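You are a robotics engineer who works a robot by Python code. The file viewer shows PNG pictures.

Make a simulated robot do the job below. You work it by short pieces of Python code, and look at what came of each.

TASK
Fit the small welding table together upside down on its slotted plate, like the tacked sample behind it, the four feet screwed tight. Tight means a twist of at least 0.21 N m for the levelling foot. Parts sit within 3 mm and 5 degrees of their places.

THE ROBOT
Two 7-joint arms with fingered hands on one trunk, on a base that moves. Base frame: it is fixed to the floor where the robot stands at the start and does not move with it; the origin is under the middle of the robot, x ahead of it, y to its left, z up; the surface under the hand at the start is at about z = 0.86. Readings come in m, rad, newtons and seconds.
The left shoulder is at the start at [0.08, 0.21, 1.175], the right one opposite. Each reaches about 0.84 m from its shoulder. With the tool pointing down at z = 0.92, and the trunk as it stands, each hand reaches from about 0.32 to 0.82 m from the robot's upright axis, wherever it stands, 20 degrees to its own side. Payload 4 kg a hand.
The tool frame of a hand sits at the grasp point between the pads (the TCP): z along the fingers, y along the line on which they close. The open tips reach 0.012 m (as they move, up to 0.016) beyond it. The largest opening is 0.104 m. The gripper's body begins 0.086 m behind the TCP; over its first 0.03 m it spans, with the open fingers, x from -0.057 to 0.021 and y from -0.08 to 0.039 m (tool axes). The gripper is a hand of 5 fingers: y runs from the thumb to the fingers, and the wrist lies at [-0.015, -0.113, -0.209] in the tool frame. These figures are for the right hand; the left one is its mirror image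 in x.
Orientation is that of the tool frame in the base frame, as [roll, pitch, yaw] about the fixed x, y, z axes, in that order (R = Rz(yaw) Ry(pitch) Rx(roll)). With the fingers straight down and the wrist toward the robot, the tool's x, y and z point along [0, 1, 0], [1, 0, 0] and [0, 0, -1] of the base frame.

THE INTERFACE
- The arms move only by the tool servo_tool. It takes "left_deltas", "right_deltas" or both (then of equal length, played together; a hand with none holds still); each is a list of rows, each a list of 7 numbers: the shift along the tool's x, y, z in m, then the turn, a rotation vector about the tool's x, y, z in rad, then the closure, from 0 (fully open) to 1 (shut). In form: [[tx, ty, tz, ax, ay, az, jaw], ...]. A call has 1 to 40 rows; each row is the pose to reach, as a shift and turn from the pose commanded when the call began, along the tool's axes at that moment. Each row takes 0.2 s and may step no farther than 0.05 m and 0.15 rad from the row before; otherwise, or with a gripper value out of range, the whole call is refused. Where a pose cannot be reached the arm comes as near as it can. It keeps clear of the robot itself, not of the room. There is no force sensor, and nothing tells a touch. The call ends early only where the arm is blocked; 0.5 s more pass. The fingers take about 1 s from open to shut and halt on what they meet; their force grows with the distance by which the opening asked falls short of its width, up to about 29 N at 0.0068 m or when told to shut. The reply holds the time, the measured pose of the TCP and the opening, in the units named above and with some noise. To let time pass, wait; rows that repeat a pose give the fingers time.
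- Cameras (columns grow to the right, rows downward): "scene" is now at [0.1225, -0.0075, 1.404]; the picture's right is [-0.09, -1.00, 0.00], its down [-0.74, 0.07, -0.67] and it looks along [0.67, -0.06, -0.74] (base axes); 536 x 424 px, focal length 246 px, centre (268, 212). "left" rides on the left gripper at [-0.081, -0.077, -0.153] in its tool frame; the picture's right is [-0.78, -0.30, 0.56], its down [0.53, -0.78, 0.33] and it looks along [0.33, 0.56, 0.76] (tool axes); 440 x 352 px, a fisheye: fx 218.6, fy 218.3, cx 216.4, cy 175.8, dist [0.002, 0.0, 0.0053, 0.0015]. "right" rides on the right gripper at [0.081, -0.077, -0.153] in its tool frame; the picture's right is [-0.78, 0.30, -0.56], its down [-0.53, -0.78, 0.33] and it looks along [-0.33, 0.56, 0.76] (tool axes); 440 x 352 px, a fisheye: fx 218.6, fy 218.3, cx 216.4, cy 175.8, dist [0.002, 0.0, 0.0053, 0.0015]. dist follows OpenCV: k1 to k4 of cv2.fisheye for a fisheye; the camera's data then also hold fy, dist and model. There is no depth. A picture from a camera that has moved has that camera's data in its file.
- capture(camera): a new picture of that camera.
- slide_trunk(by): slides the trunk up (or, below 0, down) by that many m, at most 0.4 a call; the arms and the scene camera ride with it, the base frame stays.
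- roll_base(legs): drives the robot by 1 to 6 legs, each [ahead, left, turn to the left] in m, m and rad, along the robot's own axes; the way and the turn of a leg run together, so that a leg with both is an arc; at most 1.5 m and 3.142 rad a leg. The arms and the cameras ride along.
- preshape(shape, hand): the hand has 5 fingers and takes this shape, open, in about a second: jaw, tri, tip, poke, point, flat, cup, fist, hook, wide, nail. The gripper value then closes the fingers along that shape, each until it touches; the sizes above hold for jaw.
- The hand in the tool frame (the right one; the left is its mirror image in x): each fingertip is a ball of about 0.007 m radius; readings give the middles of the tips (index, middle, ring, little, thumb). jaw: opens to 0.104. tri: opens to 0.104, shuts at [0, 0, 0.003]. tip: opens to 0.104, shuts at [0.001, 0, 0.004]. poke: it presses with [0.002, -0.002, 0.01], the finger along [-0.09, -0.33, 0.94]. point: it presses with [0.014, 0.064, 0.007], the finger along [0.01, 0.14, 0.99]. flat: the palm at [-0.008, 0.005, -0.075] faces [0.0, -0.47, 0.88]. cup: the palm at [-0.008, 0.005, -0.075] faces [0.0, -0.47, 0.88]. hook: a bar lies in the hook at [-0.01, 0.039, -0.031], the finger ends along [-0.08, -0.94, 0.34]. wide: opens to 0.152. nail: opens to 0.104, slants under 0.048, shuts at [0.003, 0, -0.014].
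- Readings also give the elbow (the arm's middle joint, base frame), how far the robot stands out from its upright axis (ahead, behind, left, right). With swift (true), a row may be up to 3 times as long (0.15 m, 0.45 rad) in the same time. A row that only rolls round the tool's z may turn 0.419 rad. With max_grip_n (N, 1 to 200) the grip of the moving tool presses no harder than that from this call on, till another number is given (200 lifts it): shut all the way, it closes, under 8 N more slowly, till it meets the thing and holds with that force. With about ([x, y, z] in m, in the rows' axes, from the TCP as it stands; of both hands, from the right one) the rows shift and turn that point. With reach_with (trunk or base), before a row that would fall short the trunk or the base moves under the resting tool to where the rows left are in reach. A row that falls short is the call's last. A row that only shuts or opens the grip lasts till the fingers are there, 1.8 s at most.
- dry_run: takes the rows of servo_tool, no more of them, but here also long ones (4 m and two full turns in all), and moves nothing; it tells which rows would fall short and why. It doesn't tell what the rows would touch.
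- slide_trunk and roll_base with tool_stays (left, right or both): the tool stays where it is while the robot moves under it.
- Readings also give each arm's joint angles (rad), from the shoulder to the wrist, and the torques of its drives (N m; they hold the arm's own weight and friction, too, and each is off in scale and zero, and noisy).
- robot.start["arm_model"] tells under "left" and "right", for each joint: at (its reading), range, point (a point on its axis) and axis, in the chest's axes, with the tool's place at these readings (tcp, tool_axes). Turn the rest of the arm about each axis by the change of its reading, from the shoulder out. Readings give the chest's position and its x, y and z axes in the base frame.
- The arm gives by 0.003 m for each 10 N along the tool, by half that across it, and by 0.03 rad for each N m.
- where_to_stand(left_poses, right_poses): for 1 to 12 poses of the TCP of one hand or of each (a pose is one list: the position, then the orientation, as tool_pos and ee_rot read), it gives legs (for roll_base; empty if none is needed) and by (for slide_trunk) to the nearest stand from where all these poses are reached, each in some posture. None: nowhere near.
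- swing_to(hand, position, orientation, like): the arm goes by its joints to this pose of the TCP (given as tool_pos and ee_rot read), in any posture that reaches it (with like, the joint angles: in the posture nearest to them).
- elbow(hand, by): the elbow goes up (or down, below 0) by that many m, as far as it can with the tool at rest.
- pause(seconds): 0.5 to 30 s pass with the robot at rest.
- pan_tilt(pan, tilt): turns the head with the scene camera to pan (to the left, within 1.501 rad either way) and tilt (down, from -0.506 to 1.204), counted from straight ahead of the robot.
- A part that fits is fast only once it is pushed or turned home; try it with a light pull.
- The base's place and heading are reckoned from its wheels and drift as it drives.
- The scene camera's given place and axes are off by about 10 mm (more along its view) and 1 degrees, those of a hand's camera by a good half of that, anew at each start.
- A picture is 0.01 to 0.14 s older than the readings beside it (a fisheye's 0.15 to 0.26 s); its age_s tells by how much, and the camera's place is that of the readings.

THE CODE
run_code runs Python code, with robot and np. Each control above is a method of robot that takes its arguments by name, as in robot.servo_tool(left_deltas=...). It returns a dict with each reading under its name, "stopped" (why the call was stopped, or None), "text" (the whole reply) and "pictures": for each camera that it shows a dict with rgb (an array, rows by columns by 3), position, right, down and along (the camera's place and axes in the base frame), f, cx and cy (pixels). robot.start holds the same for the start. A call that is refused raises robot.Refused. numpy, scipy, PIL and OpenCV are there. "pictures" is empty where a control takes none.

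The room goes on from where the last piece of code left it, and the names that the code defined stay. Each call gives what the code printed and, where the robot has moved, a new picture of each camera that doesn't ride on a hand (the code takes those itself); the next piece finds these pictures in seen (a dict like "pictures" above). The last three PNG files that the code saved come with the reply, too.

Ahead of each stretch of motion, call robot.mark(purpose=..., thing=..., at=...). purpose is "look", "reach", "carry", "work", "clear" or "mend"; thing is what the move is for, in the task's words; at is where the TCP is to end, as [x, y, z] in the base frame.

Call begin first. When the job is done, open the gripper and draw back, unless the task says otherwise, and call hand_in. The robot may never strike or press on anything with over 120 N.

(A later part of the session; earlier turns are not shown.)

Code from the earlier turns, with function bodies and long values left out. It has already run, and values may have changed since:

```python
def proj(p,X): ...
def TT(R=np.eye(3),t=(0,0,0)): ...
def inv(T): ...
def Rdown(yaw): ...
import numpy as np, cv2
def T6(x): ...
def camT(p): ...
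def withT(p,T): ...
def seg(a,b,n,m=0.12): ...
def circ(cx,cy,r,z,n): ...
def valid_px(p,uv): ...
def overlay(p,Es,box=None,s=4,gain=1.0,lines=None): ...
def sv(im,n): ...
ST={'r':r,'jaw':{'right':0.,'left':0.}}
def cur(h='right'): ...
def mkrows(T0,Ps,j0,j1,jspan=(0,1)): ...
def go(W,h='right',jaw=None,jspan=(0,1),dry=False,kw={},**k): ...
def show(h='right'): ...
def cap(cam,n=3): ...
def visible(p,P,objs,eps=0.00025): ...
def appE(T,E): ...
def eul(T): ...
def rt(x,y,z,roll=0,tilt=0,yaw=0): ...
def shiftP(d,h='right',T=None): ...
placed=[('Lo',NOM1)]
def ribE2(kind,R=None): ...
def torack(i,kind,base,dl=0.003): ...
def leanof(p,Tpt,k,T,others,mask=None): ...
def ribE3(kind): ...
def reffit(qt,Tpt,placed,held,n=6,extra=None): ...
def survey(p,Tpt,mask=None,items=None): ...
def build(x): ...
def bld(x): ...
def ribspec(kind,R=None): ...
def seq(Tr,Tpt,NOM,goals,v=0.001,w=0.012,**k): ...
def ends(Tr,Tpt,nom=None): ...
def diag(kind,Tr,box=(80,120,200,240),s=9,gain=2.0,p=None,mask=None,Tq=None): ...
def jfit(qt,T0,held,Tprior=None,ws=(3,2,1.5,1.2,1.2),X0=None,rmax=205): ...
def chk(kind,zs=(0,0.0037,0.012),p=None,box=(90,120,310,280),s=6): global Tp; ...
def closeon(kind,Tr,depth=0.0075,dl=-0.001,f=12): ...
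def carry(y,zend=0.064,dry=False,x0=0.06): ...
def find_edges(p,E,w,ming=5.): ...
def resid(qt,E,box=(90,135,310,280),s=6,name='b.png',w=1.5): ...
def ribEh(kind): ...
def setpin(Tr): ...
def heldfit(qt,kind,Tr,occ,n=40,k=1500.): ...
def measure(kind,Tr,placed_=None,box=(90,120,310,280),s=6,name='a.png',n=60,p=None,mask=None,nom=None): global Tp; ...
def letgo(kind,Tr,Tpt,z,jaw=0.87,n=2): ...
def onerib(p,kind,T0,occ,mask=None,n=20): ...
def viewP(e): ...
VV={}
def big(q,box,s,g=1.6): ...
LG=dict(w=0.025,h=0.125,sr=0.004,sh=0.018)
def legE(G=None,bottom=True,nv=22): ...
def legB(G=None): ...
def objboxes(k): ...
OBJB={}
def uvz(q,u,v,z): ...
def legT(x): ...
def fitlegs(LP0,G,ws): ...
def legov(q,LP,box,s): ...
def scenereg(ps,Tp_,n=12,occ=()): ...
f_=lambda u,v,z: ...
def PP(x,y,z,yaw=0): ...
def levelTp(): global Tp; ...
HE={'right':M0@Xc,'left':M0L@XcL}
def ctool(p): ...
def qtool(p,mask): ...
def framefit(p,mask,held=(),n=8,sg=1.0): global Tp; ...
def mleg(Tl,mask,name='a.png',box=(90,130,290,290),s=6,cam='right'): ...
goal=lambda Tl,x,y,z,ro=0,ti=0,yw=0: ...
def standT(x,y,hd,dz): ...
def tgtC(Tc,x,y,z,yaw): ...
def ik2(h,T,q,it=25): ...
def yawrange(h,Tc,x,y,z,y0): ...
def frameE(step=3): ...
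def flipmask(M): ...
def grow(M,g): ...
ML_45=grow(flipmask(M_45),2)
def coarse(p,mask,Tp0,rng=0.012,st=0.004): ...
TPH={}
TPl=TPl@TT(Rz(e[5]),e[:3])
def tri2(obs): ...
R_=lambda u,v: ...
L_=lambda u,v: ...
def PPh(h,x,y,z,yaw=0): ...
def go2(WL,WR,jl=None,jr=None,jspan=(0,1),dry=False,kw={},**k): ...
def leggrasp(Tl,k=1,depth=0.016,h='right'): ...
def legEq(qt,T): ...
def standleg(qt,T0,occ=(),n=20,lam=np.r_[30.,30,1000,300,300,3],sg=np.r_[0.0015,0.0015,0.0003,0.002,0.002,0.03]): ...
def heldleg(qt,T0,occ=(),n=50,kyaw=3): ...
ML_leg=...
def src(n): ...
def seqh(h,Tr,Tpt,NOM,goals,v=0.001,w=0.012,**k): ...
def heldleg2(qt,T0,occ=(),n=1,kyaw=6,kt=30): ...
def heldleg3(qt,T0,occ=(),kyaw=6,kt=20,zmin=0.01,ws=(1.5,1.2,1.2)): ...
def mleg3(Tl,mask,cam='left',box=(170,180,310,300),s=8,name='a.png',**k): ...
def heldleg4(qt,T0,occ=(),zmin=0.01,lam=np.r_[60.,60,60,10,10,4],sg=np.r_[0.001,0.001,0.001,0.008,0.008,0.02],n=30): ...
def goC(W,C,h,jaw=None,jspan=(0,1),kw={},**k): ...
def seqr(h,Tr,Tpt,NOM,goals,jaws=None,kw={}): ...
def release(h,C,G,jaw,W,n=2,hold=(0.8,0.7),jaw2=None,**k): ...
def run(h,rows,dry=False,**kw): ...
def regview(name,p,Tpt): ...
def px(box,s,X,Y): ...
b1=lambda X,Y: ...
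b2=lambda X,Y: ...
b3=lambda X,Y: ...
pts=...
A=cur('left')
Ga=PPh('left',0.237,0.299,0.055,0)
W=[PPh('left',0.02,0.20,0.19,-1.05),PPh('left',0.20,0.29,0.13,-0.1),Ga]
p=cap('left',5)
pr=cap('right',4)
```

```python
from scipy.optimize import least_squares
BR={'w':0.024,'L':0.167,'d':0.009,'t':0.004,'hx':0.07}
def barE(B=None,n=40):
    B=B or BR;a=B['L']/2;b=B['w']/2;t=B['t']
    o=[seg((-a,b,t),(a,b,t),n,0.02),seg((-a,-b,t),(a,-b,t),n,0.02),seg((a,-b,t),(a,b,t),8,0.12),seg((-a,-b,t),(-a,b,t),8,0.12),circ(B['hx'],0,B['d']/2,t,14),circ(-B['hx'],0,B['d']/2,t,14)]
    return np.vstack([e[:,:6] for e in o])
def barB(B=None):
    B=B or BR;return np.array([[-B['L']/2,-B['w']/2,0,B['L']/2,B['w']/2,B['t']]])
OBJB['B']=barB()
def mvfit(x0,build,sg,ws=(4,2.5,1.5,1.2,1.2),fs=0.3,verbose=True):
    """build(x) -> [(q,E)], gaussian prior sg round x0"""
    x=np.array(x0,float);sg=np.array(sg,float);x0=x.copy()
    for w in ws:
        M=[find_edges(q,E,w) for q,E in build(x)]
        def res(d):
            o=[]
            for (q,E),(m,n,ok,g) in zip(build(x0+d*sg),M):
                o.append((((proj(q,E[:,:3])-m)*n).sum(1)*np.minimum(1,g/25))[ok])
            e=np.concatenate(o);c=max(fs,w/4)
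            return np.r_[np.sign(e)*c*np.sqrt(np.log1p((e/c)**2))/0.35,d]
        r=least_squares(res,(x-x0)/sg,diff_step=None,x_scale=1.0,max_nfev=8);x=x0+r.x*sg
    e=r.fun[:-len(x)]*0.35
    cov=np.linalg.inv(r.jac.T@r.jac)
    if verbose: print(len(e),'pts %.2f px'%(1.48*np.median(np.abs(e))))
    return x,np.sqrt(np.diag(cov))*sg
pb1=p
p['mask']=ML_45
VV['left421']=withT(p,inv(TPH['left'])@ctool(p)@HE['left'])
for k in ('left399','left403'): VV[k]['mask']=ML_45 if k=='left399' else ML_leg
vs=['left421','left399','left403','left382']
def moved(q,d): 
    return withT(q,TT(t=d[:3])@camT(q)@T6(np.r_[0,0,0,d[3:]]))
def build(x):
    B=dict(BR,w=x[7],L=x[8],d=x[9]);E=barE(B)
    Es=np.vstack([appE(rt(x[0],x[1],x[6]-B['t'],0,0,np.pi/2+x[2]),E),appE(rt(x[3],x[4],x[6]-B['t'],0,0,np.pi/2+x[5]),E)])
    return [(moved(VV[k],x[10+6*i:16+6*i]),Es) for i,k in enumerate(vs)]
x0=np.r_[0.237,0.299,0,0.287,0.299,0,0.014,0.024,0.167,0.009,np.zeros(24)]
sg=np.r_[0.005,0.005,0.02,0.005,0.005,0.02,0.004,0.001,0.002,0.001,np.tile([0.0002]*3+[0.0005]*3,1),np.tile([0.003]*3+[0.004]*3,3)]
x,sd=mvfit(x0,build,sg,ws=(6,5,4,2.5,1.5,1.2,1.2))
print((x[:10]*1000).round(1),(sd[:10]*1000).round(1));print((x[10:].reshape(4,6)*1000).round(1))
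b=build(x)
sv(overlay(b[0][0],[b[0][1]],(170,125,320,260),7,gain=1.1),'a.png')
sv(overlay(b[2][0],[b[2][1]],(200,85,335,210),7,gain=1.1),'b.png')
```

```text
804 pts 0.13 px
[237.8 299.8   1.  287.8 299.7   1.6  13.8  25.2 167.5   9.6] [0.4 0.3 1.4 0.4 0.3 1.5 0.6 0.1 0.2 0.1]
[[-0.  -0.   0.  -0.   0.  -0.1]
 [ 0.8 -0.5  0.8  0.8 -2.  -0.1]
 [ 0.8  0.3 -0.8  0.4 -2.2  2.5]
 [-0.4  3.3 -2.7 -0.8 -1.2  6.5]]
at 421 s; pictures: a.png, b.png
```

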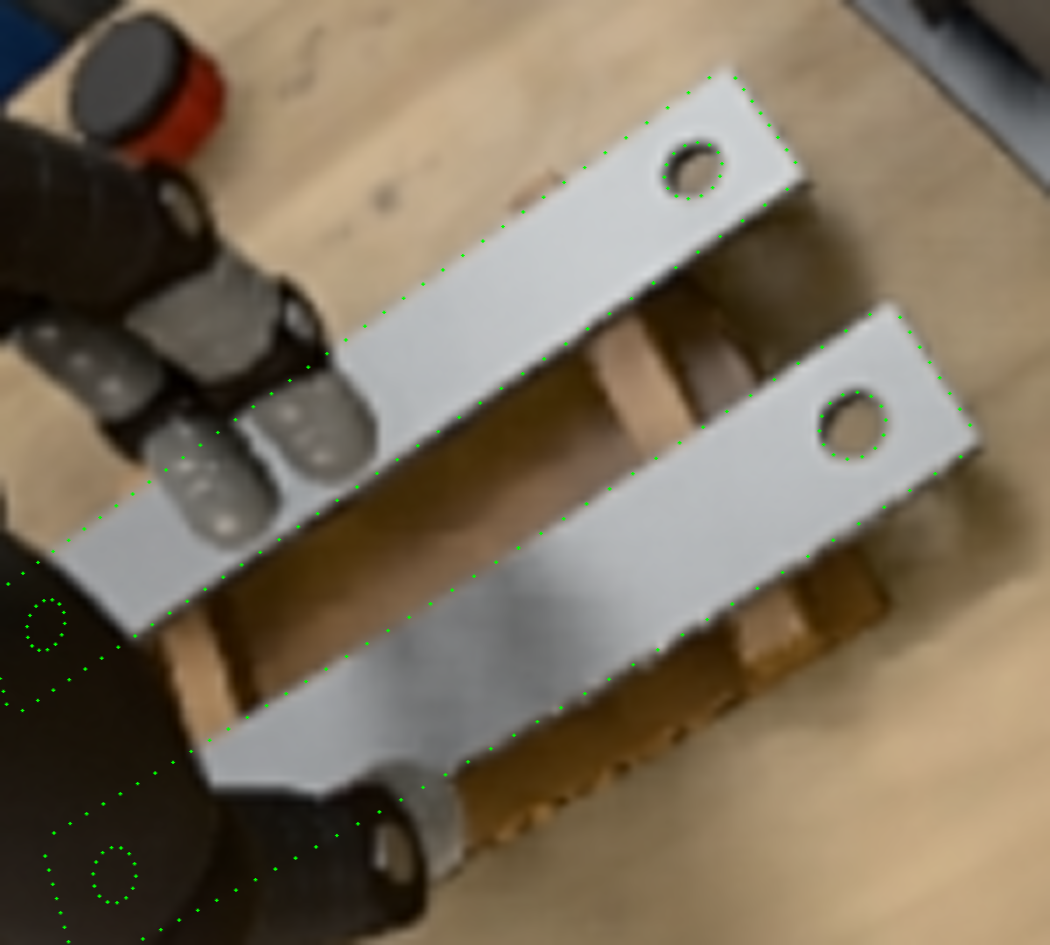

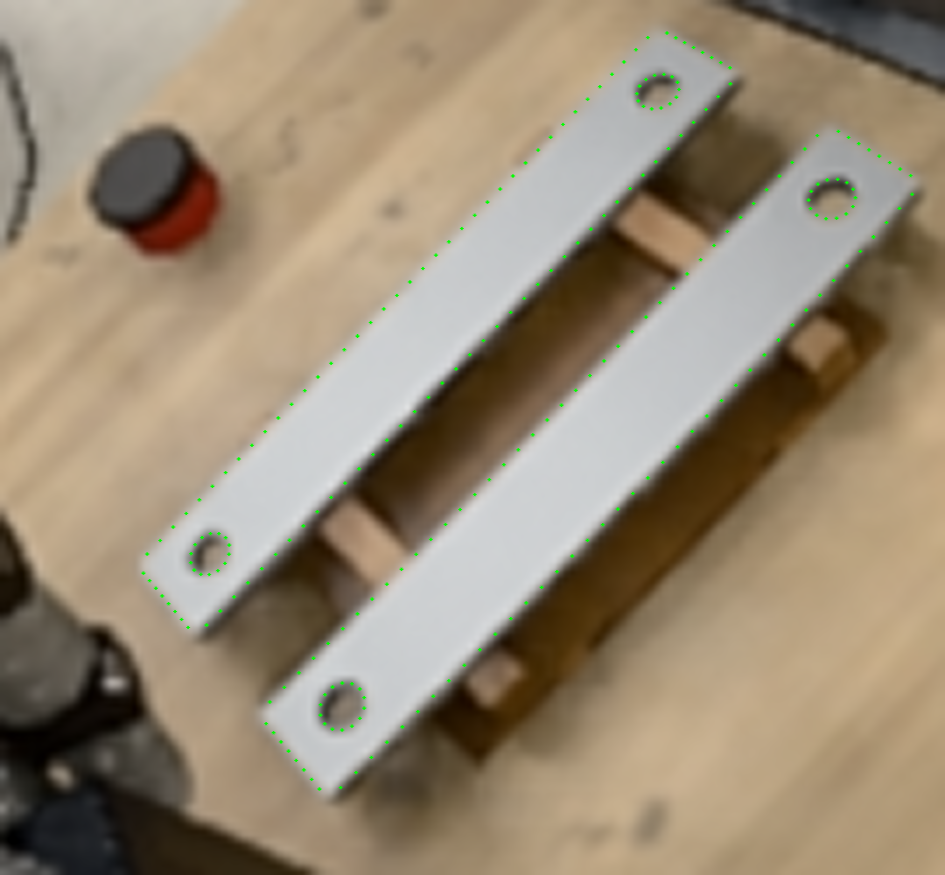

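```python
BR.update(w=0.0252,L=0.1675,d=0.0096,t=0.003);OBJB['B']=barB()
TB=[TPH['left']@rt(x[0],x[1],x[6]-BR['t'],0,0,np.pi/2+x[2]),TPH['left']@rt(x[3],x[4],x[6]-BR['t'],0,0,np.pi/2+x[5])]
def bargrasp(Tb): return Tb@rt(0,0,0,0,0,-np.pi/2)@TT(Rdown(0),(0,0,0.0015+0.0036))@TT(t=(0,0.0012,0))
Gg=bargrasp(TB[0]);print(eul(inv(TPH['left'])@Gg))
robot.mark(purpose='reach',thing='bar',at=list(Gg[:3,3]))
go([shiftP((0,0,0.016),'left',Gg),Gg],'left',jaw=0.67,jspan=(0,0.6),v=0.008,rad=0.006)
show('left');print(np.array(ST['r']['left_fingertips'])*1000)
p=cap('left',4);qt=qtool(p,ML_45)
def fitbar(qt,T0,sg=np.r_[0.002,0.002,0.0007,0.003,0.003,0.015],occ=(),ws=(4,2.5,1.5,1.2,1.2),c=(0,0,0)):
    E=barE();Ew=appE(T0,E);v=valid_px(qt,proj(qt,Ew[:,:3]))
    if len(occ): v&=visible(qt,Ew,list(occ))
    E=E[v];x,sd=mvfit(np.zeros(6),lambda x:[(qt,appE(T0@T6(x),E))],sg,ws=ws)
    print('bar moved',(x*1000).round(1),'sd',(sd*1000).round(1));T=T0@T6(x);return T,appE(T,E)
Tb,Eb=fitbar(qt,inv(ctool(p))@TB[0])
print('bar in tool',eul(Tb),'wanted',eul(inv(Gg)@TB[0]))
sv(overlay(qt,[Eb],(160,110,330,270),6,gain=1.1),'a.png')
```

```text
[  239.    299.8    15.9     0.   3141.6 -1569.8]
left P: [234.7 296.1  13.5] rpy [-0.57 -0.49  0.51] open 33.0 q [ 1.    0.52 -1.18  1.07  0.15 -0.73  0.58] tau [ 0.4  8.6  2.   4.1 -0.3  0.4  0.1] elbow [-0.15  0.43  0.28] t 422.4
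[[ -9.6  24.3   3.5]
 [  9.1  22.5   3.3]
 [ 25.4  -7.4 -55. ]
 [ 36.3  -9.  -60.9]
 [  0.1 -25.3   3.2]]
66 pts 0.19 px
bar moved [ 0.6  1.9 -1.5  1.8 -0.7 13.8] sd [0.1 0.3 0.5 2.9 2.9 2.7]
bar in tool [   1.    -3.9    6.1  -11.7 3134.1 3133.1] wanted [    0.     -1.2     5.1     0.   3141.6 -3141.6]
at 422 s; pictures: scene, a.png
```

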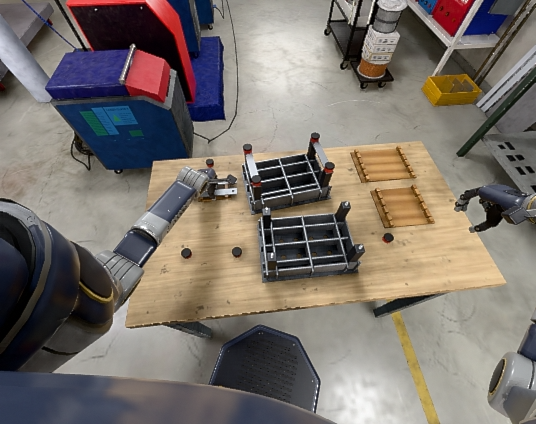

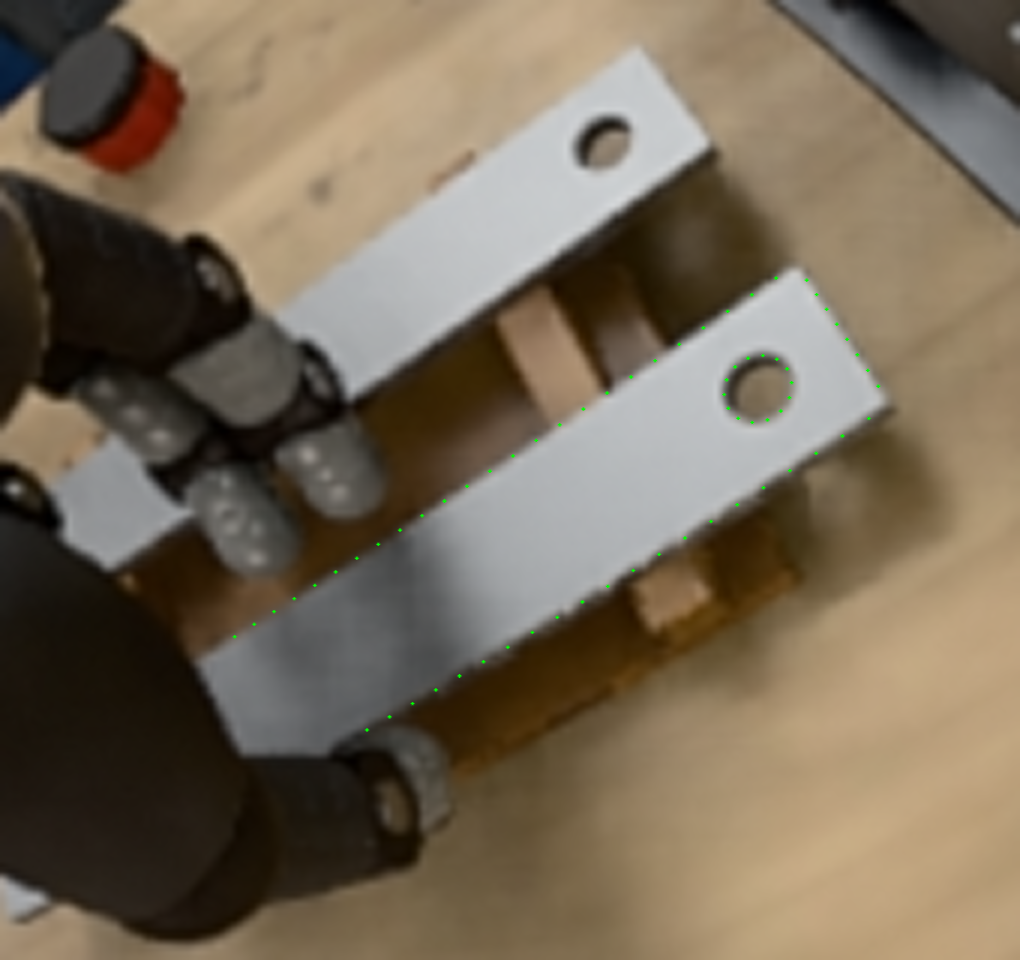

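```python
rows=[[0.0005,-0.0022,0.0008,0,0,0,0.71],[0.0005,-0.0022,0.0008,0,0,0,1.0],[0.0005,-0.0022,0.0008,0,0,0,1.0]]
A=cur('left');run('left',rows,max_grip_n=12)
show('left');print(np.array(ST['r']['left_fingertips'])*1000)
p=cap('left',4);qt=qtool(p,ML_45)
ML_bar=ML_45|ML_leg if False else ML_45
Tb,Eb=fitbar(qt,inv(cur('left'))@A@Tb,sg=np.r_[0.002,0.002,0.001,0.02,0.01,0.02])
print('bar in tool',eul(Tb))
im=overlay(qt,[Eb],(160,110,330,270),6,gain=1.1)
sv(im,'a.png');resid(qt,Eb,(160,110,330,270),6)
```

```text
left P: [233.6 299.1  13. ] rpy [-0.57 -0.38  0.51] open 26.0 q [ 1.01  0.51 -1.18  1.08  0.15 -0.73  0.57] tau [ 0.5  8.6  2.1  4.6 -0.1  0.1  0.1] elbow [-0.16  0.43  0.28] t 423.5
[[ -8.3  18.7   3.2]
 [  7.5  19.4   3.1]
 [ 24.5  -6.5 -61.8]
 [ 35.8  -7.6 -68.3]
 [ -1.7 -15.8   1.5]]
68 pts 0.15 px
bar moved [  2.8  -4.6   0.3  13.4  -2.  -16.6] sd [ 0.1  0.5  0.8 11.2  8.3  5.1]
bar in tool [    0.8     1.7     5.4   -23.2  3132.4 -3133.6]
at 424 s; pictures: scene, a.png, b.png
```

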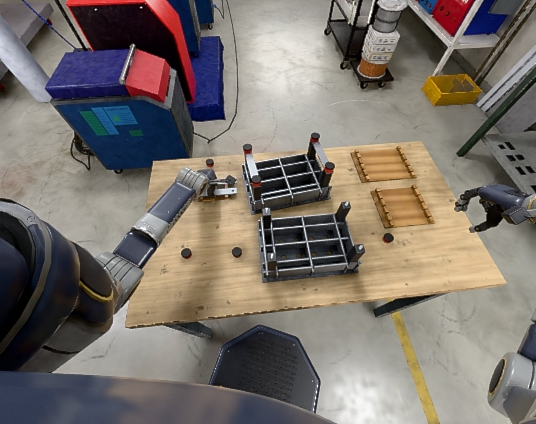

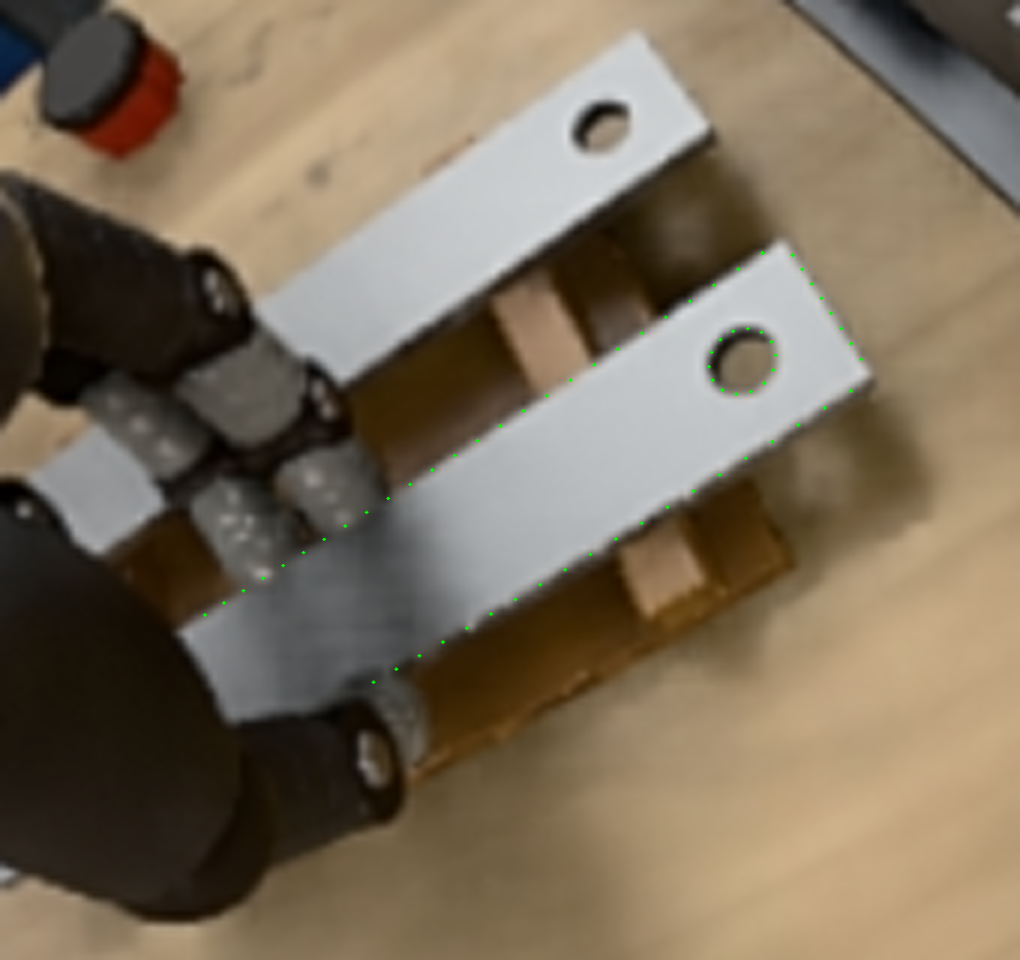

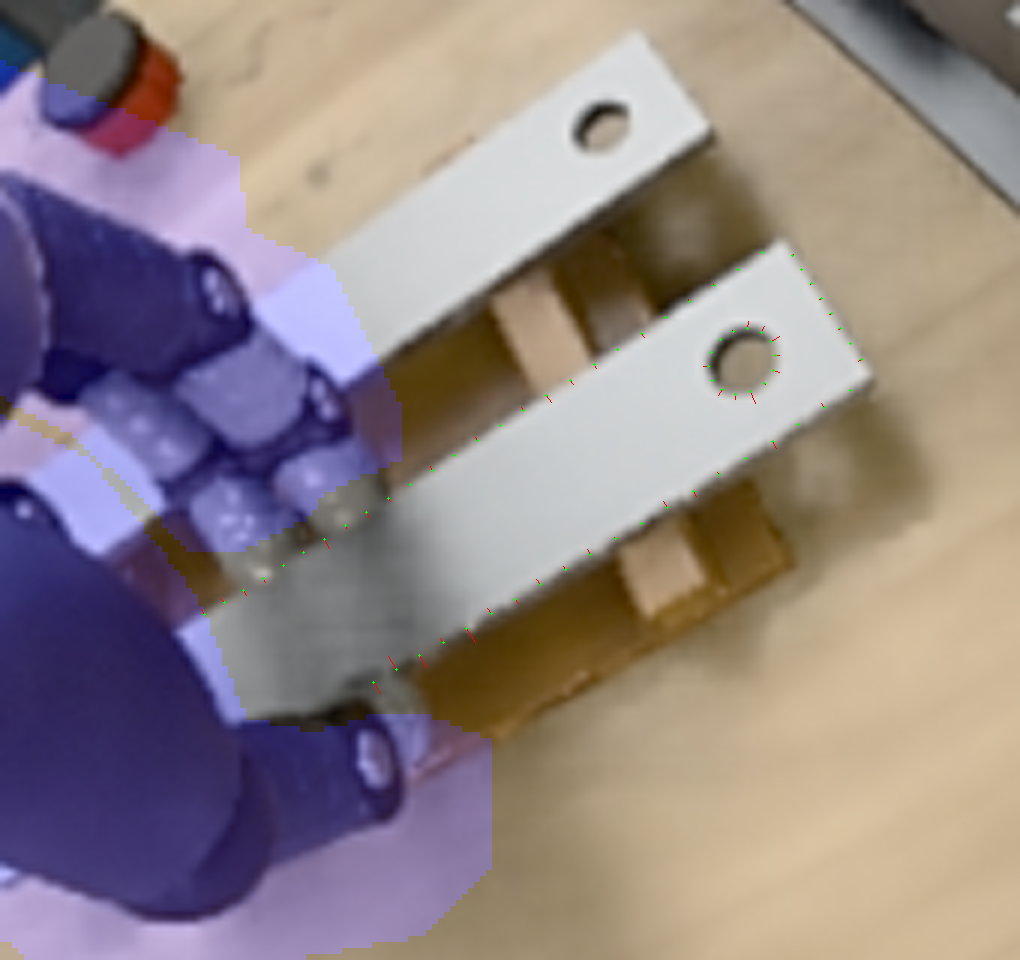

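```python
A=cur('left')
robot.mark(purpose='carry',thing='bar',at=list(PPh('left',0,-0.12,0.134,-np.pi/2)[:3,3]))
go([shiftP((0,0,0.04),'left',A)],'left',v=0.01)
show('left');print(np.array(ST['r']['left_fingertips'])*1000)
p=cap('left',4);qt=qtool(p,ML_45)
Tb,Eb=fitbar(qt,Tb,sg=np.r_[0.001,0.001,0.001,0.04,0.04,0.02])
print('bar in tool',eul(Tb))
sv(overlay(qt,[Eb],(160,110,330,270),6,gain=1.1),'a.png')
```

```text
off target (tool axes) [-0.0013 -0.0002  0.002   0.003   0.     -0.002 ]
left P: [233.5 297.8  51. ] rpy [-0.57 -0.21  0.62] open 25.4 q [ 1.06  0.53 -1.2   1.22  0.18 -0.86  0.55] tau [ 0.1 10.9  3.4  6.2 -0.4  0.8  0.1] elbow [-0.16  0.44  0.28] t 425.2
[[ -8.4  18.9   2.7]
 [  8.8  18.4   3.2]
 [ 25.8  -4.4 -65.5]
 [ 37.2  -6.1 -70.2]
 [ -1.7 -15.8   1.5]]
69 pts 0.21 px
bar moved [ -0.1  -0.    0.1 -57.7  24.5 -12.9] sd [ 0.1  0.5  0.8 15.2 15.4  8.1]
bar in tool [    0.7     1.7     5.3    34.5 -3126.4 -3120.9]
at 425 s; pictures: scene, a.png
```

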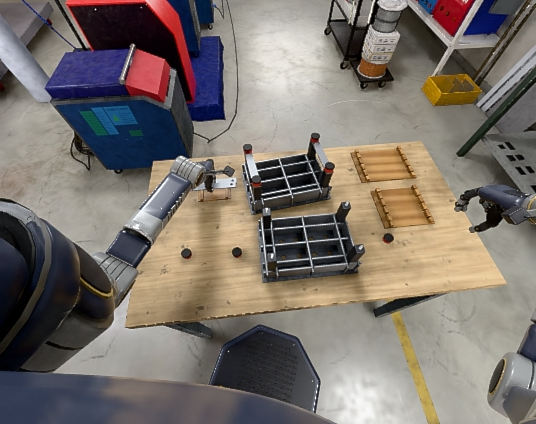

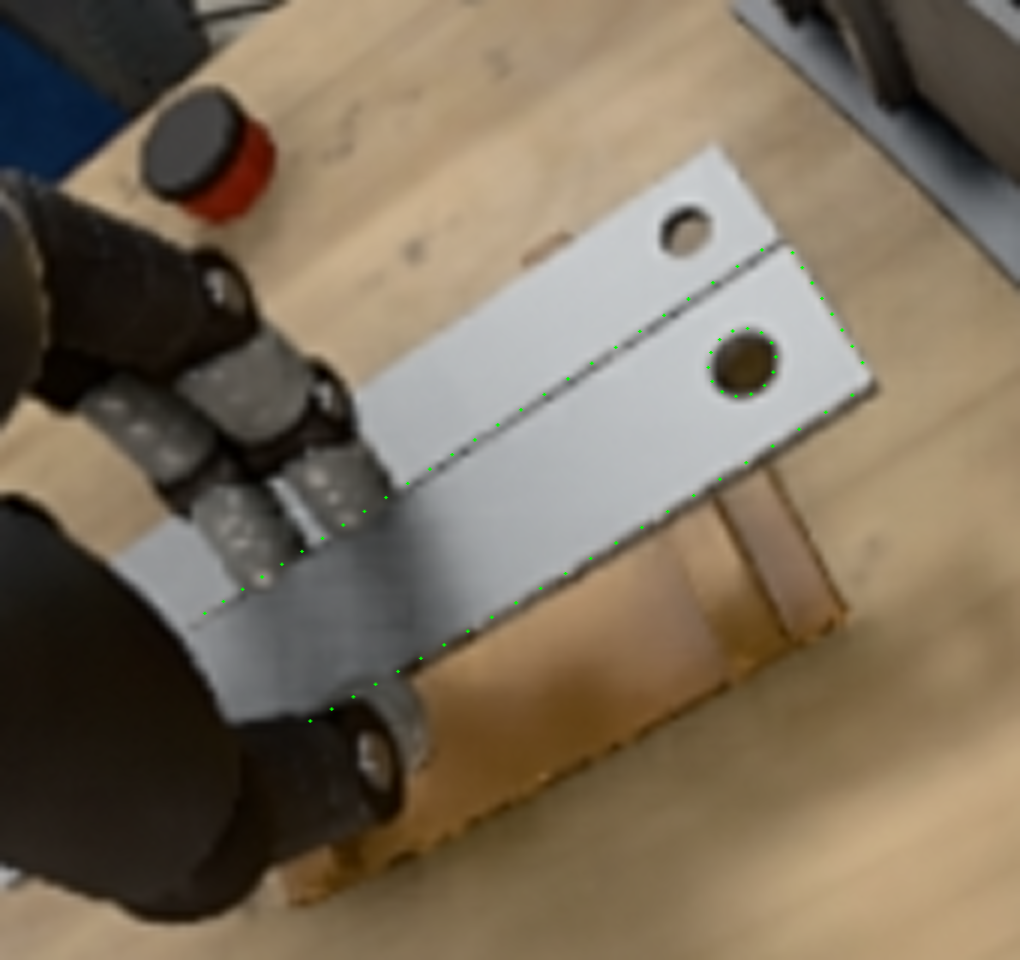

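```python
Tb=TT(t=(0.0008,0.0017,0.0054))@TT(Rdown(-np.pi/2)@np.eye(3),(0,0,0)) if False else Tb
Tb_lift=Tb.copy()
e=eul(Tb);Tb=rt(e[0]/1000,e[1]/1000,e[2]/1000,0,np.pi,-3.1286);print(eul(Tb),eul(inv(Tb)@Tb_lift))
A=cur('left')
Tp=TPl@rt(0.004,-0.006,-0.007,-0.006,0.006,-0.003)
NOM=rt(0,-0.12,LG['h'],0,0,0)
G=goal(Tb,0,0,0.036);print(eul(inv(TPl)@G))
W=[PPh('left',0.215,0.295,0.19,-0.05),PPh('left',0.03,0.05,0.195,-1.2),G]
print(go(W,'left',dry=True,v=0.032,w=0.11,rad=0.07)[:100])
```

```text
[    0.7     1.7     5.3     0.   3141.6 -3128.6] [ -0.   -0.    0.  -34.5  15.2  -7.7]
[    3.9  -123.3   163.4     5.9  3135.5 -3131.6]
every row is in reach
left fingertips at the last pose, as now bent (base frame): [[0.874, -0.045, 1
at 425 s; pictures: scene
```

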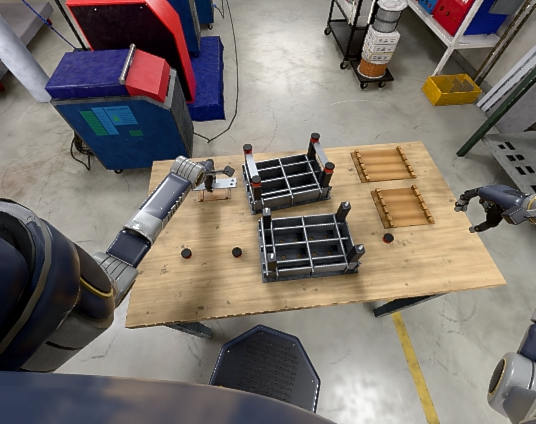

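```python
go(W,'left',v=0.032,w=0.11,rad=0.07)
show('left');print(np.array(ST['r']['left_fingertips'])*1000)
p=cap('left',5);pr=cap('right',5)
Tp0=Tp.copy()
Tp=coarse(p,ML_45,Tp,rng=0.004)
qt,Tpt,Ev=framefit(p,ML_45,[(Tb,barB())])
Tbn,Eb=fitbar(qt,Tb,sg=np.r_[0.001,0.001,0.001,0.02,0.02,0.02])
print('bar vs place',eul(inv(Tpt@NOM)@Tbn))
Els=[appE(Tpt@T,legEq(qt,Tpt@T)) for k,T in placed if k=='G']
sv(overlay(qt,[Eb,Ev[::2],np.vstack(Els)],(140,110,350,300),5,gain=1.2),'a.png')
sv(cv2.resize(pr['rgb'][0:140,0:140],None,fx=7,fy=7,interpolation=cv2.INTER_CUBIC),'b.png')
```

```text
left P: [   2.2 -123.7  162.5] rpy [ -0.52  -0.26 -89.8 ] open 0.1 q [ 0.11  0.9  -1.24  1.21  0.99 -0.95 -0.25] tau [ 1.2 12.3  4.1  4.9  0.1  0.6  0.1] elbow [-0.03  0.29  0.35] t 430.5
[[ -8.9   3.7   3.8]
 [  7.5   3.1   4.2]
 [ 24.9  -3.9 -64.9]
 [ 37.4  -5.1 -70.1]
 [ -0.6  -1.7   1.9]]
coarse 1812 380 0.26
frame 1146 pts 0.19 px [ 4.  -5.  -7.3 -7.9  5.6 -2. ]
22 pts 0.28 px
bar moved [  2.9   1.5  -0.6  -2.4   1.4 -14.9] sd [ 0.2  0.4  0.8 16.5 17.6  8.8]
bar vs place [  1.2  -0.1  32.9  -3.3   3.8 -21.8]
at 431 s; pictures: scene, a.png, b.png
```

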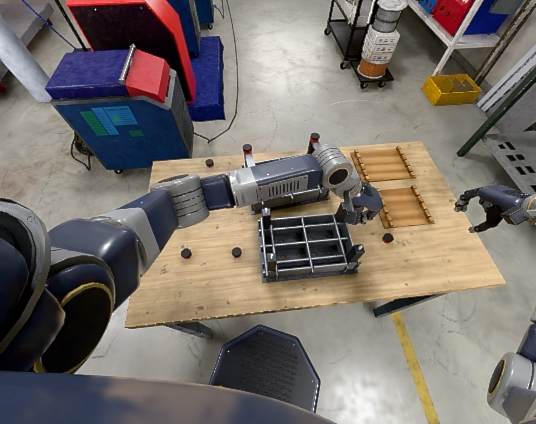

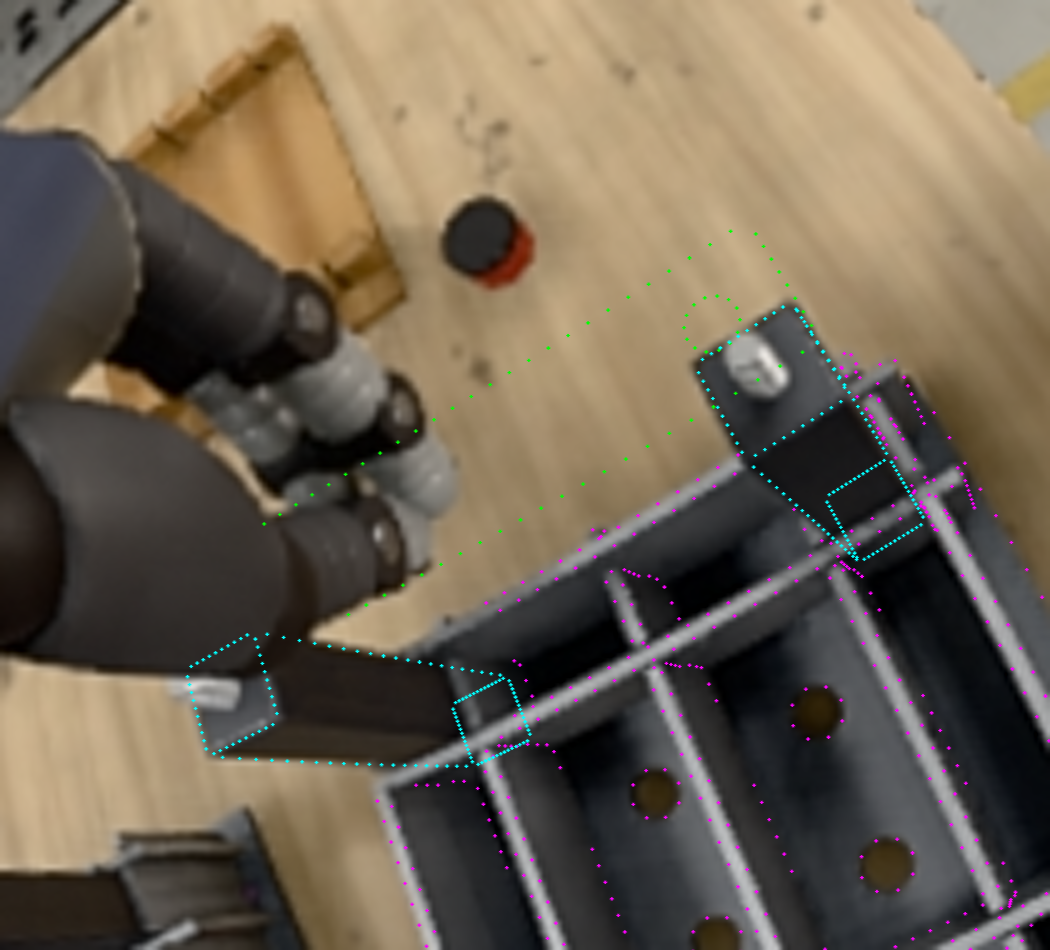

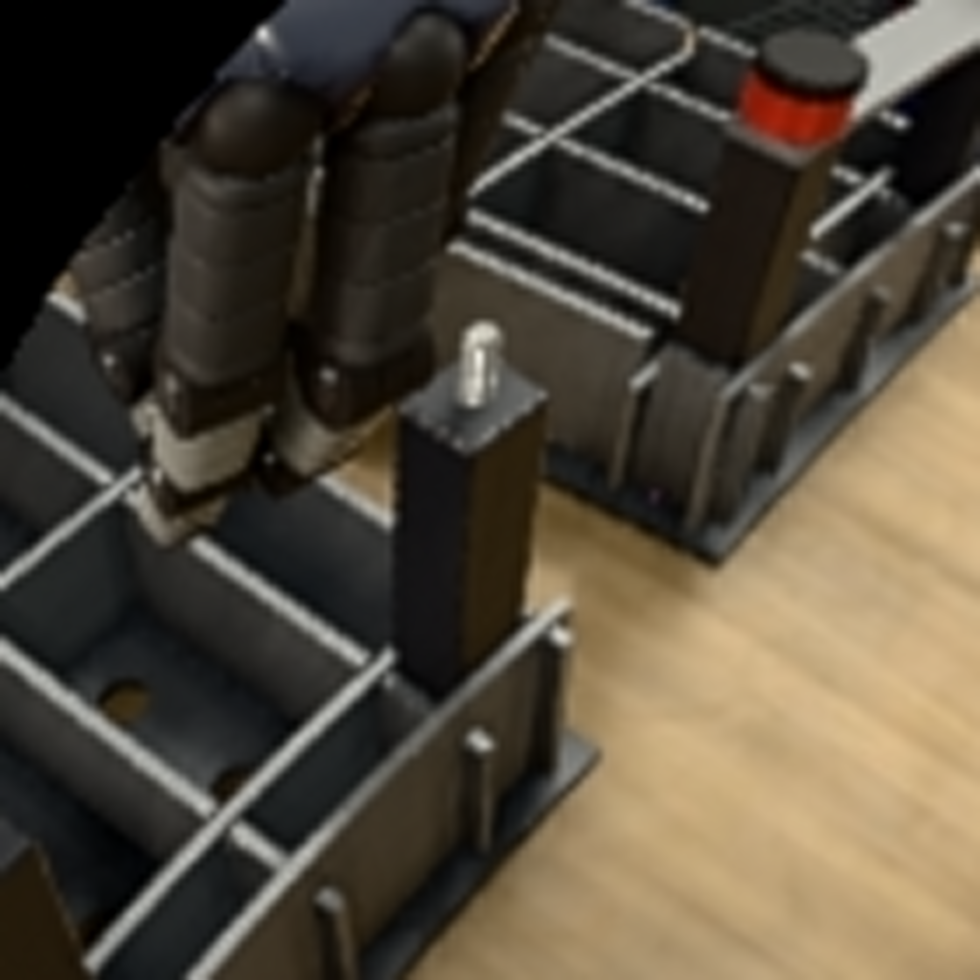

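```python
ps=cap('scene',6)
sv(cv2.resize(ps['rgb'][130:330,130:440],None,fx=4,fy=4,interpolation=cv2.INTER_CUBIC),'a.png')
sv(cv2.resize(p['rgb'],None,fx=2.7,fy=2.7,interpolation=cv2.INTER_CUBIC),'b.png')
sv(cv2.resize(pr['rgb'],None,fx=2.5,fy=2.5,interpolation=cv2.INTER_CUBIC),'c.png')
```

```text
at 431 s; pictures: a.png, b.png, c.png
```

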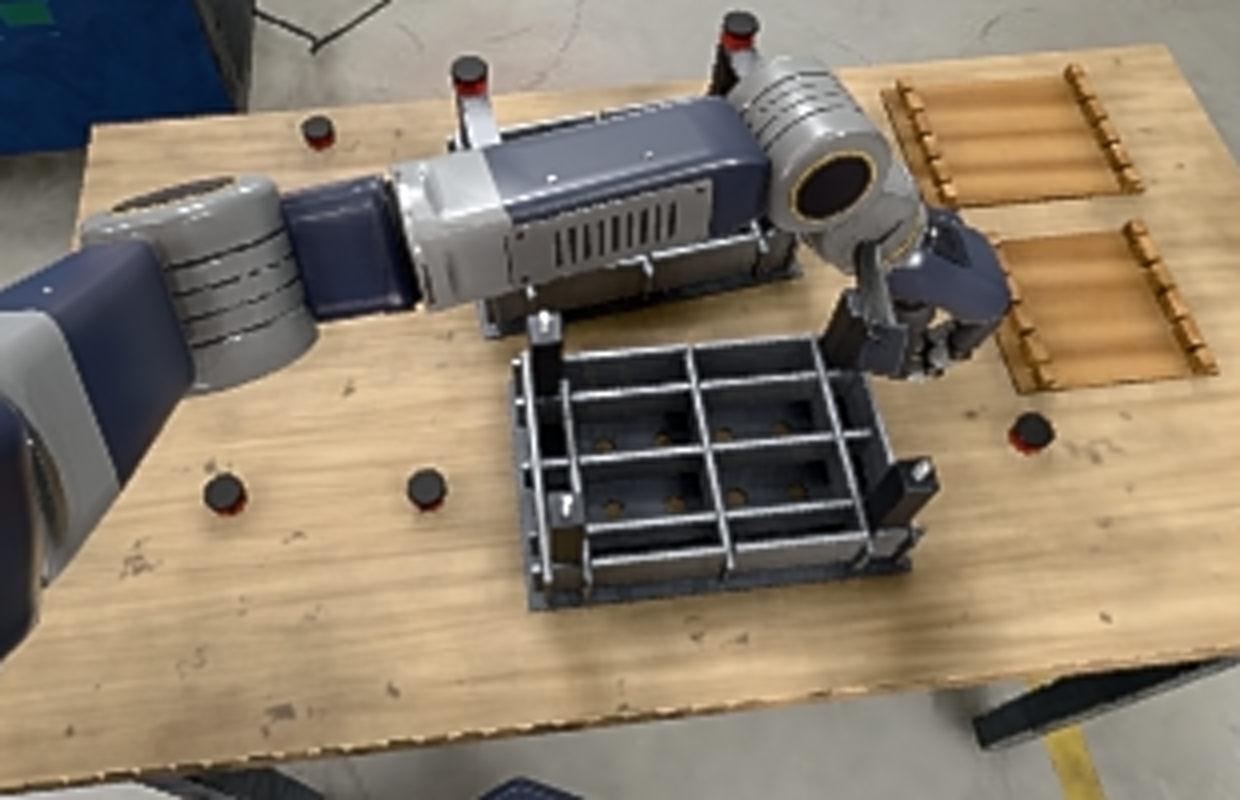

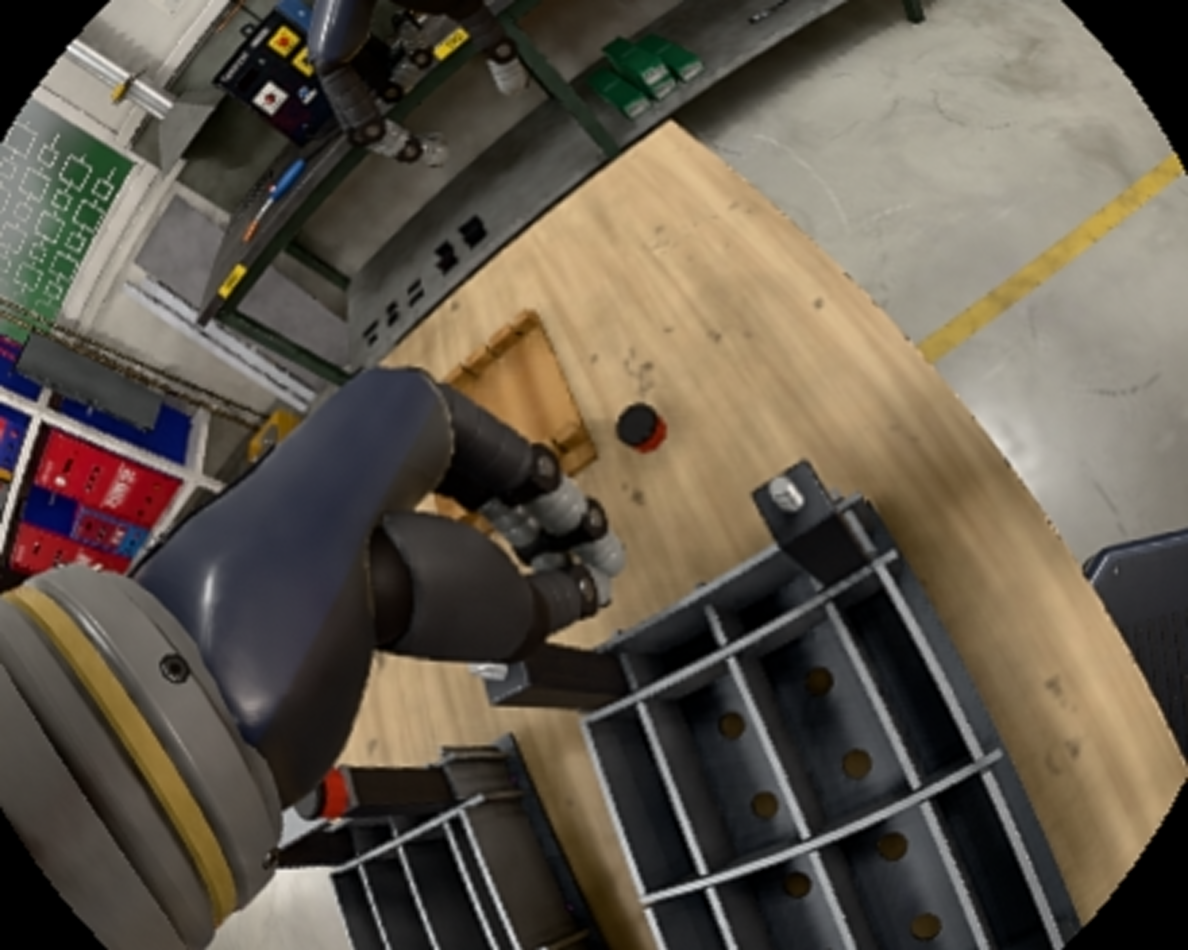

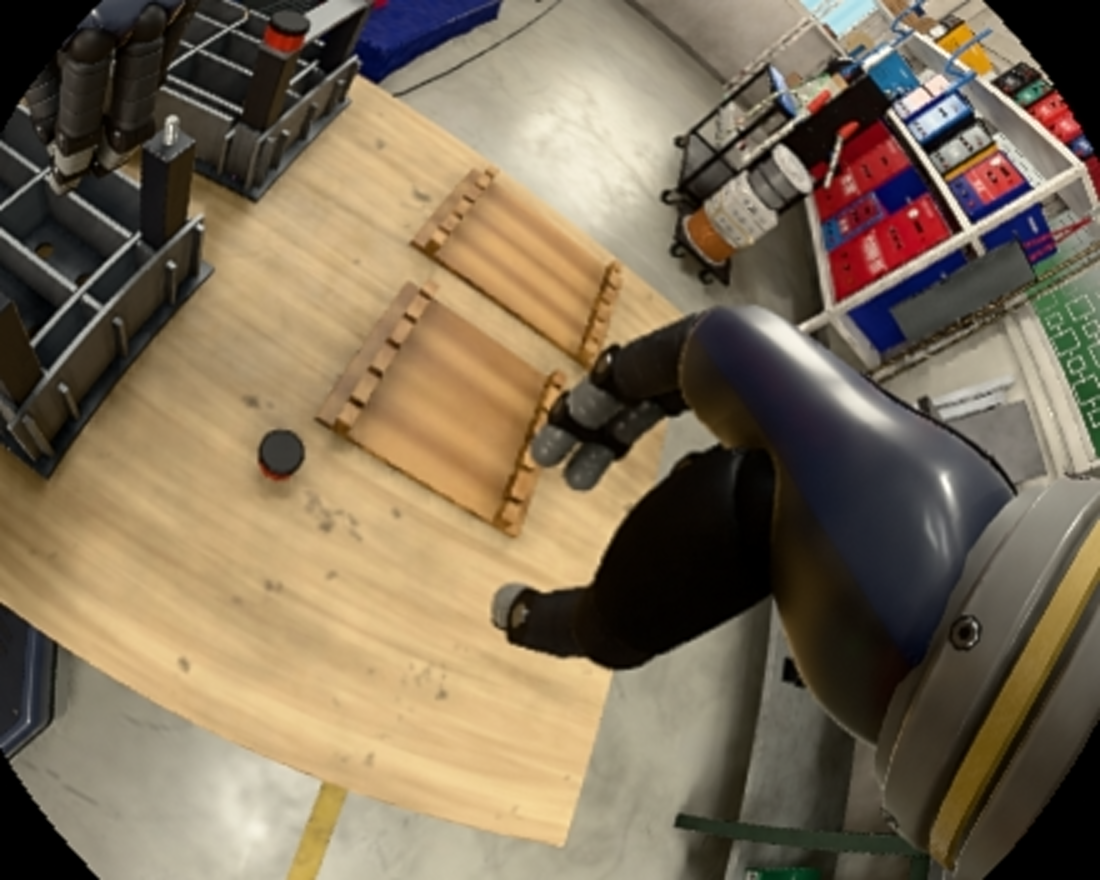

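```python
Ga=PPh('left',0.17,0.29,0.18,0)
robot.mark(purpose='mend',thing='bar',at=list(Ga[:3,3]))
W=[PPh('left',0.0,-0.07,0.2,-1.45),PPh('left',0.05,0.12,0.21,-0.8),Ga]
print(go(W,'left',dry=True,v=0.035,w=0.12,rad=0.07)[:60])
go(W,'left',jaw=0.6,v=0.035,w=0.12,rad=0.07)
show('left')
p=cap('left',5);ps=cap('scene',5)
sv(cv2.resize(ps['rgb'][130:330,130:440],None,fx=4,fy=4,interpolation=cv2.INTER_CUBIC),'a.png')
sv(cv2.resize(p['rgb'],None,fx=2.7,fy=2.7,interpolation=cv2.INTER_CUBIC),'b.png')
```

```text
every row is in reach
left fingertips at the last pose, as n
left P: [163.2 287.3 176.5] rpy [-0.23 -0.44  0.28] open 41.9 q [ 1.31  0.5  -1.33  1.79  0.18 -1.31  0.54] tau [ 0.4  7.2  2.8  5.6 -0.5  0.5  0.1] elbow [-0.19  0.46  0.28] t 434.7
at 435 s; pictures: scene, a.png, b.png
```

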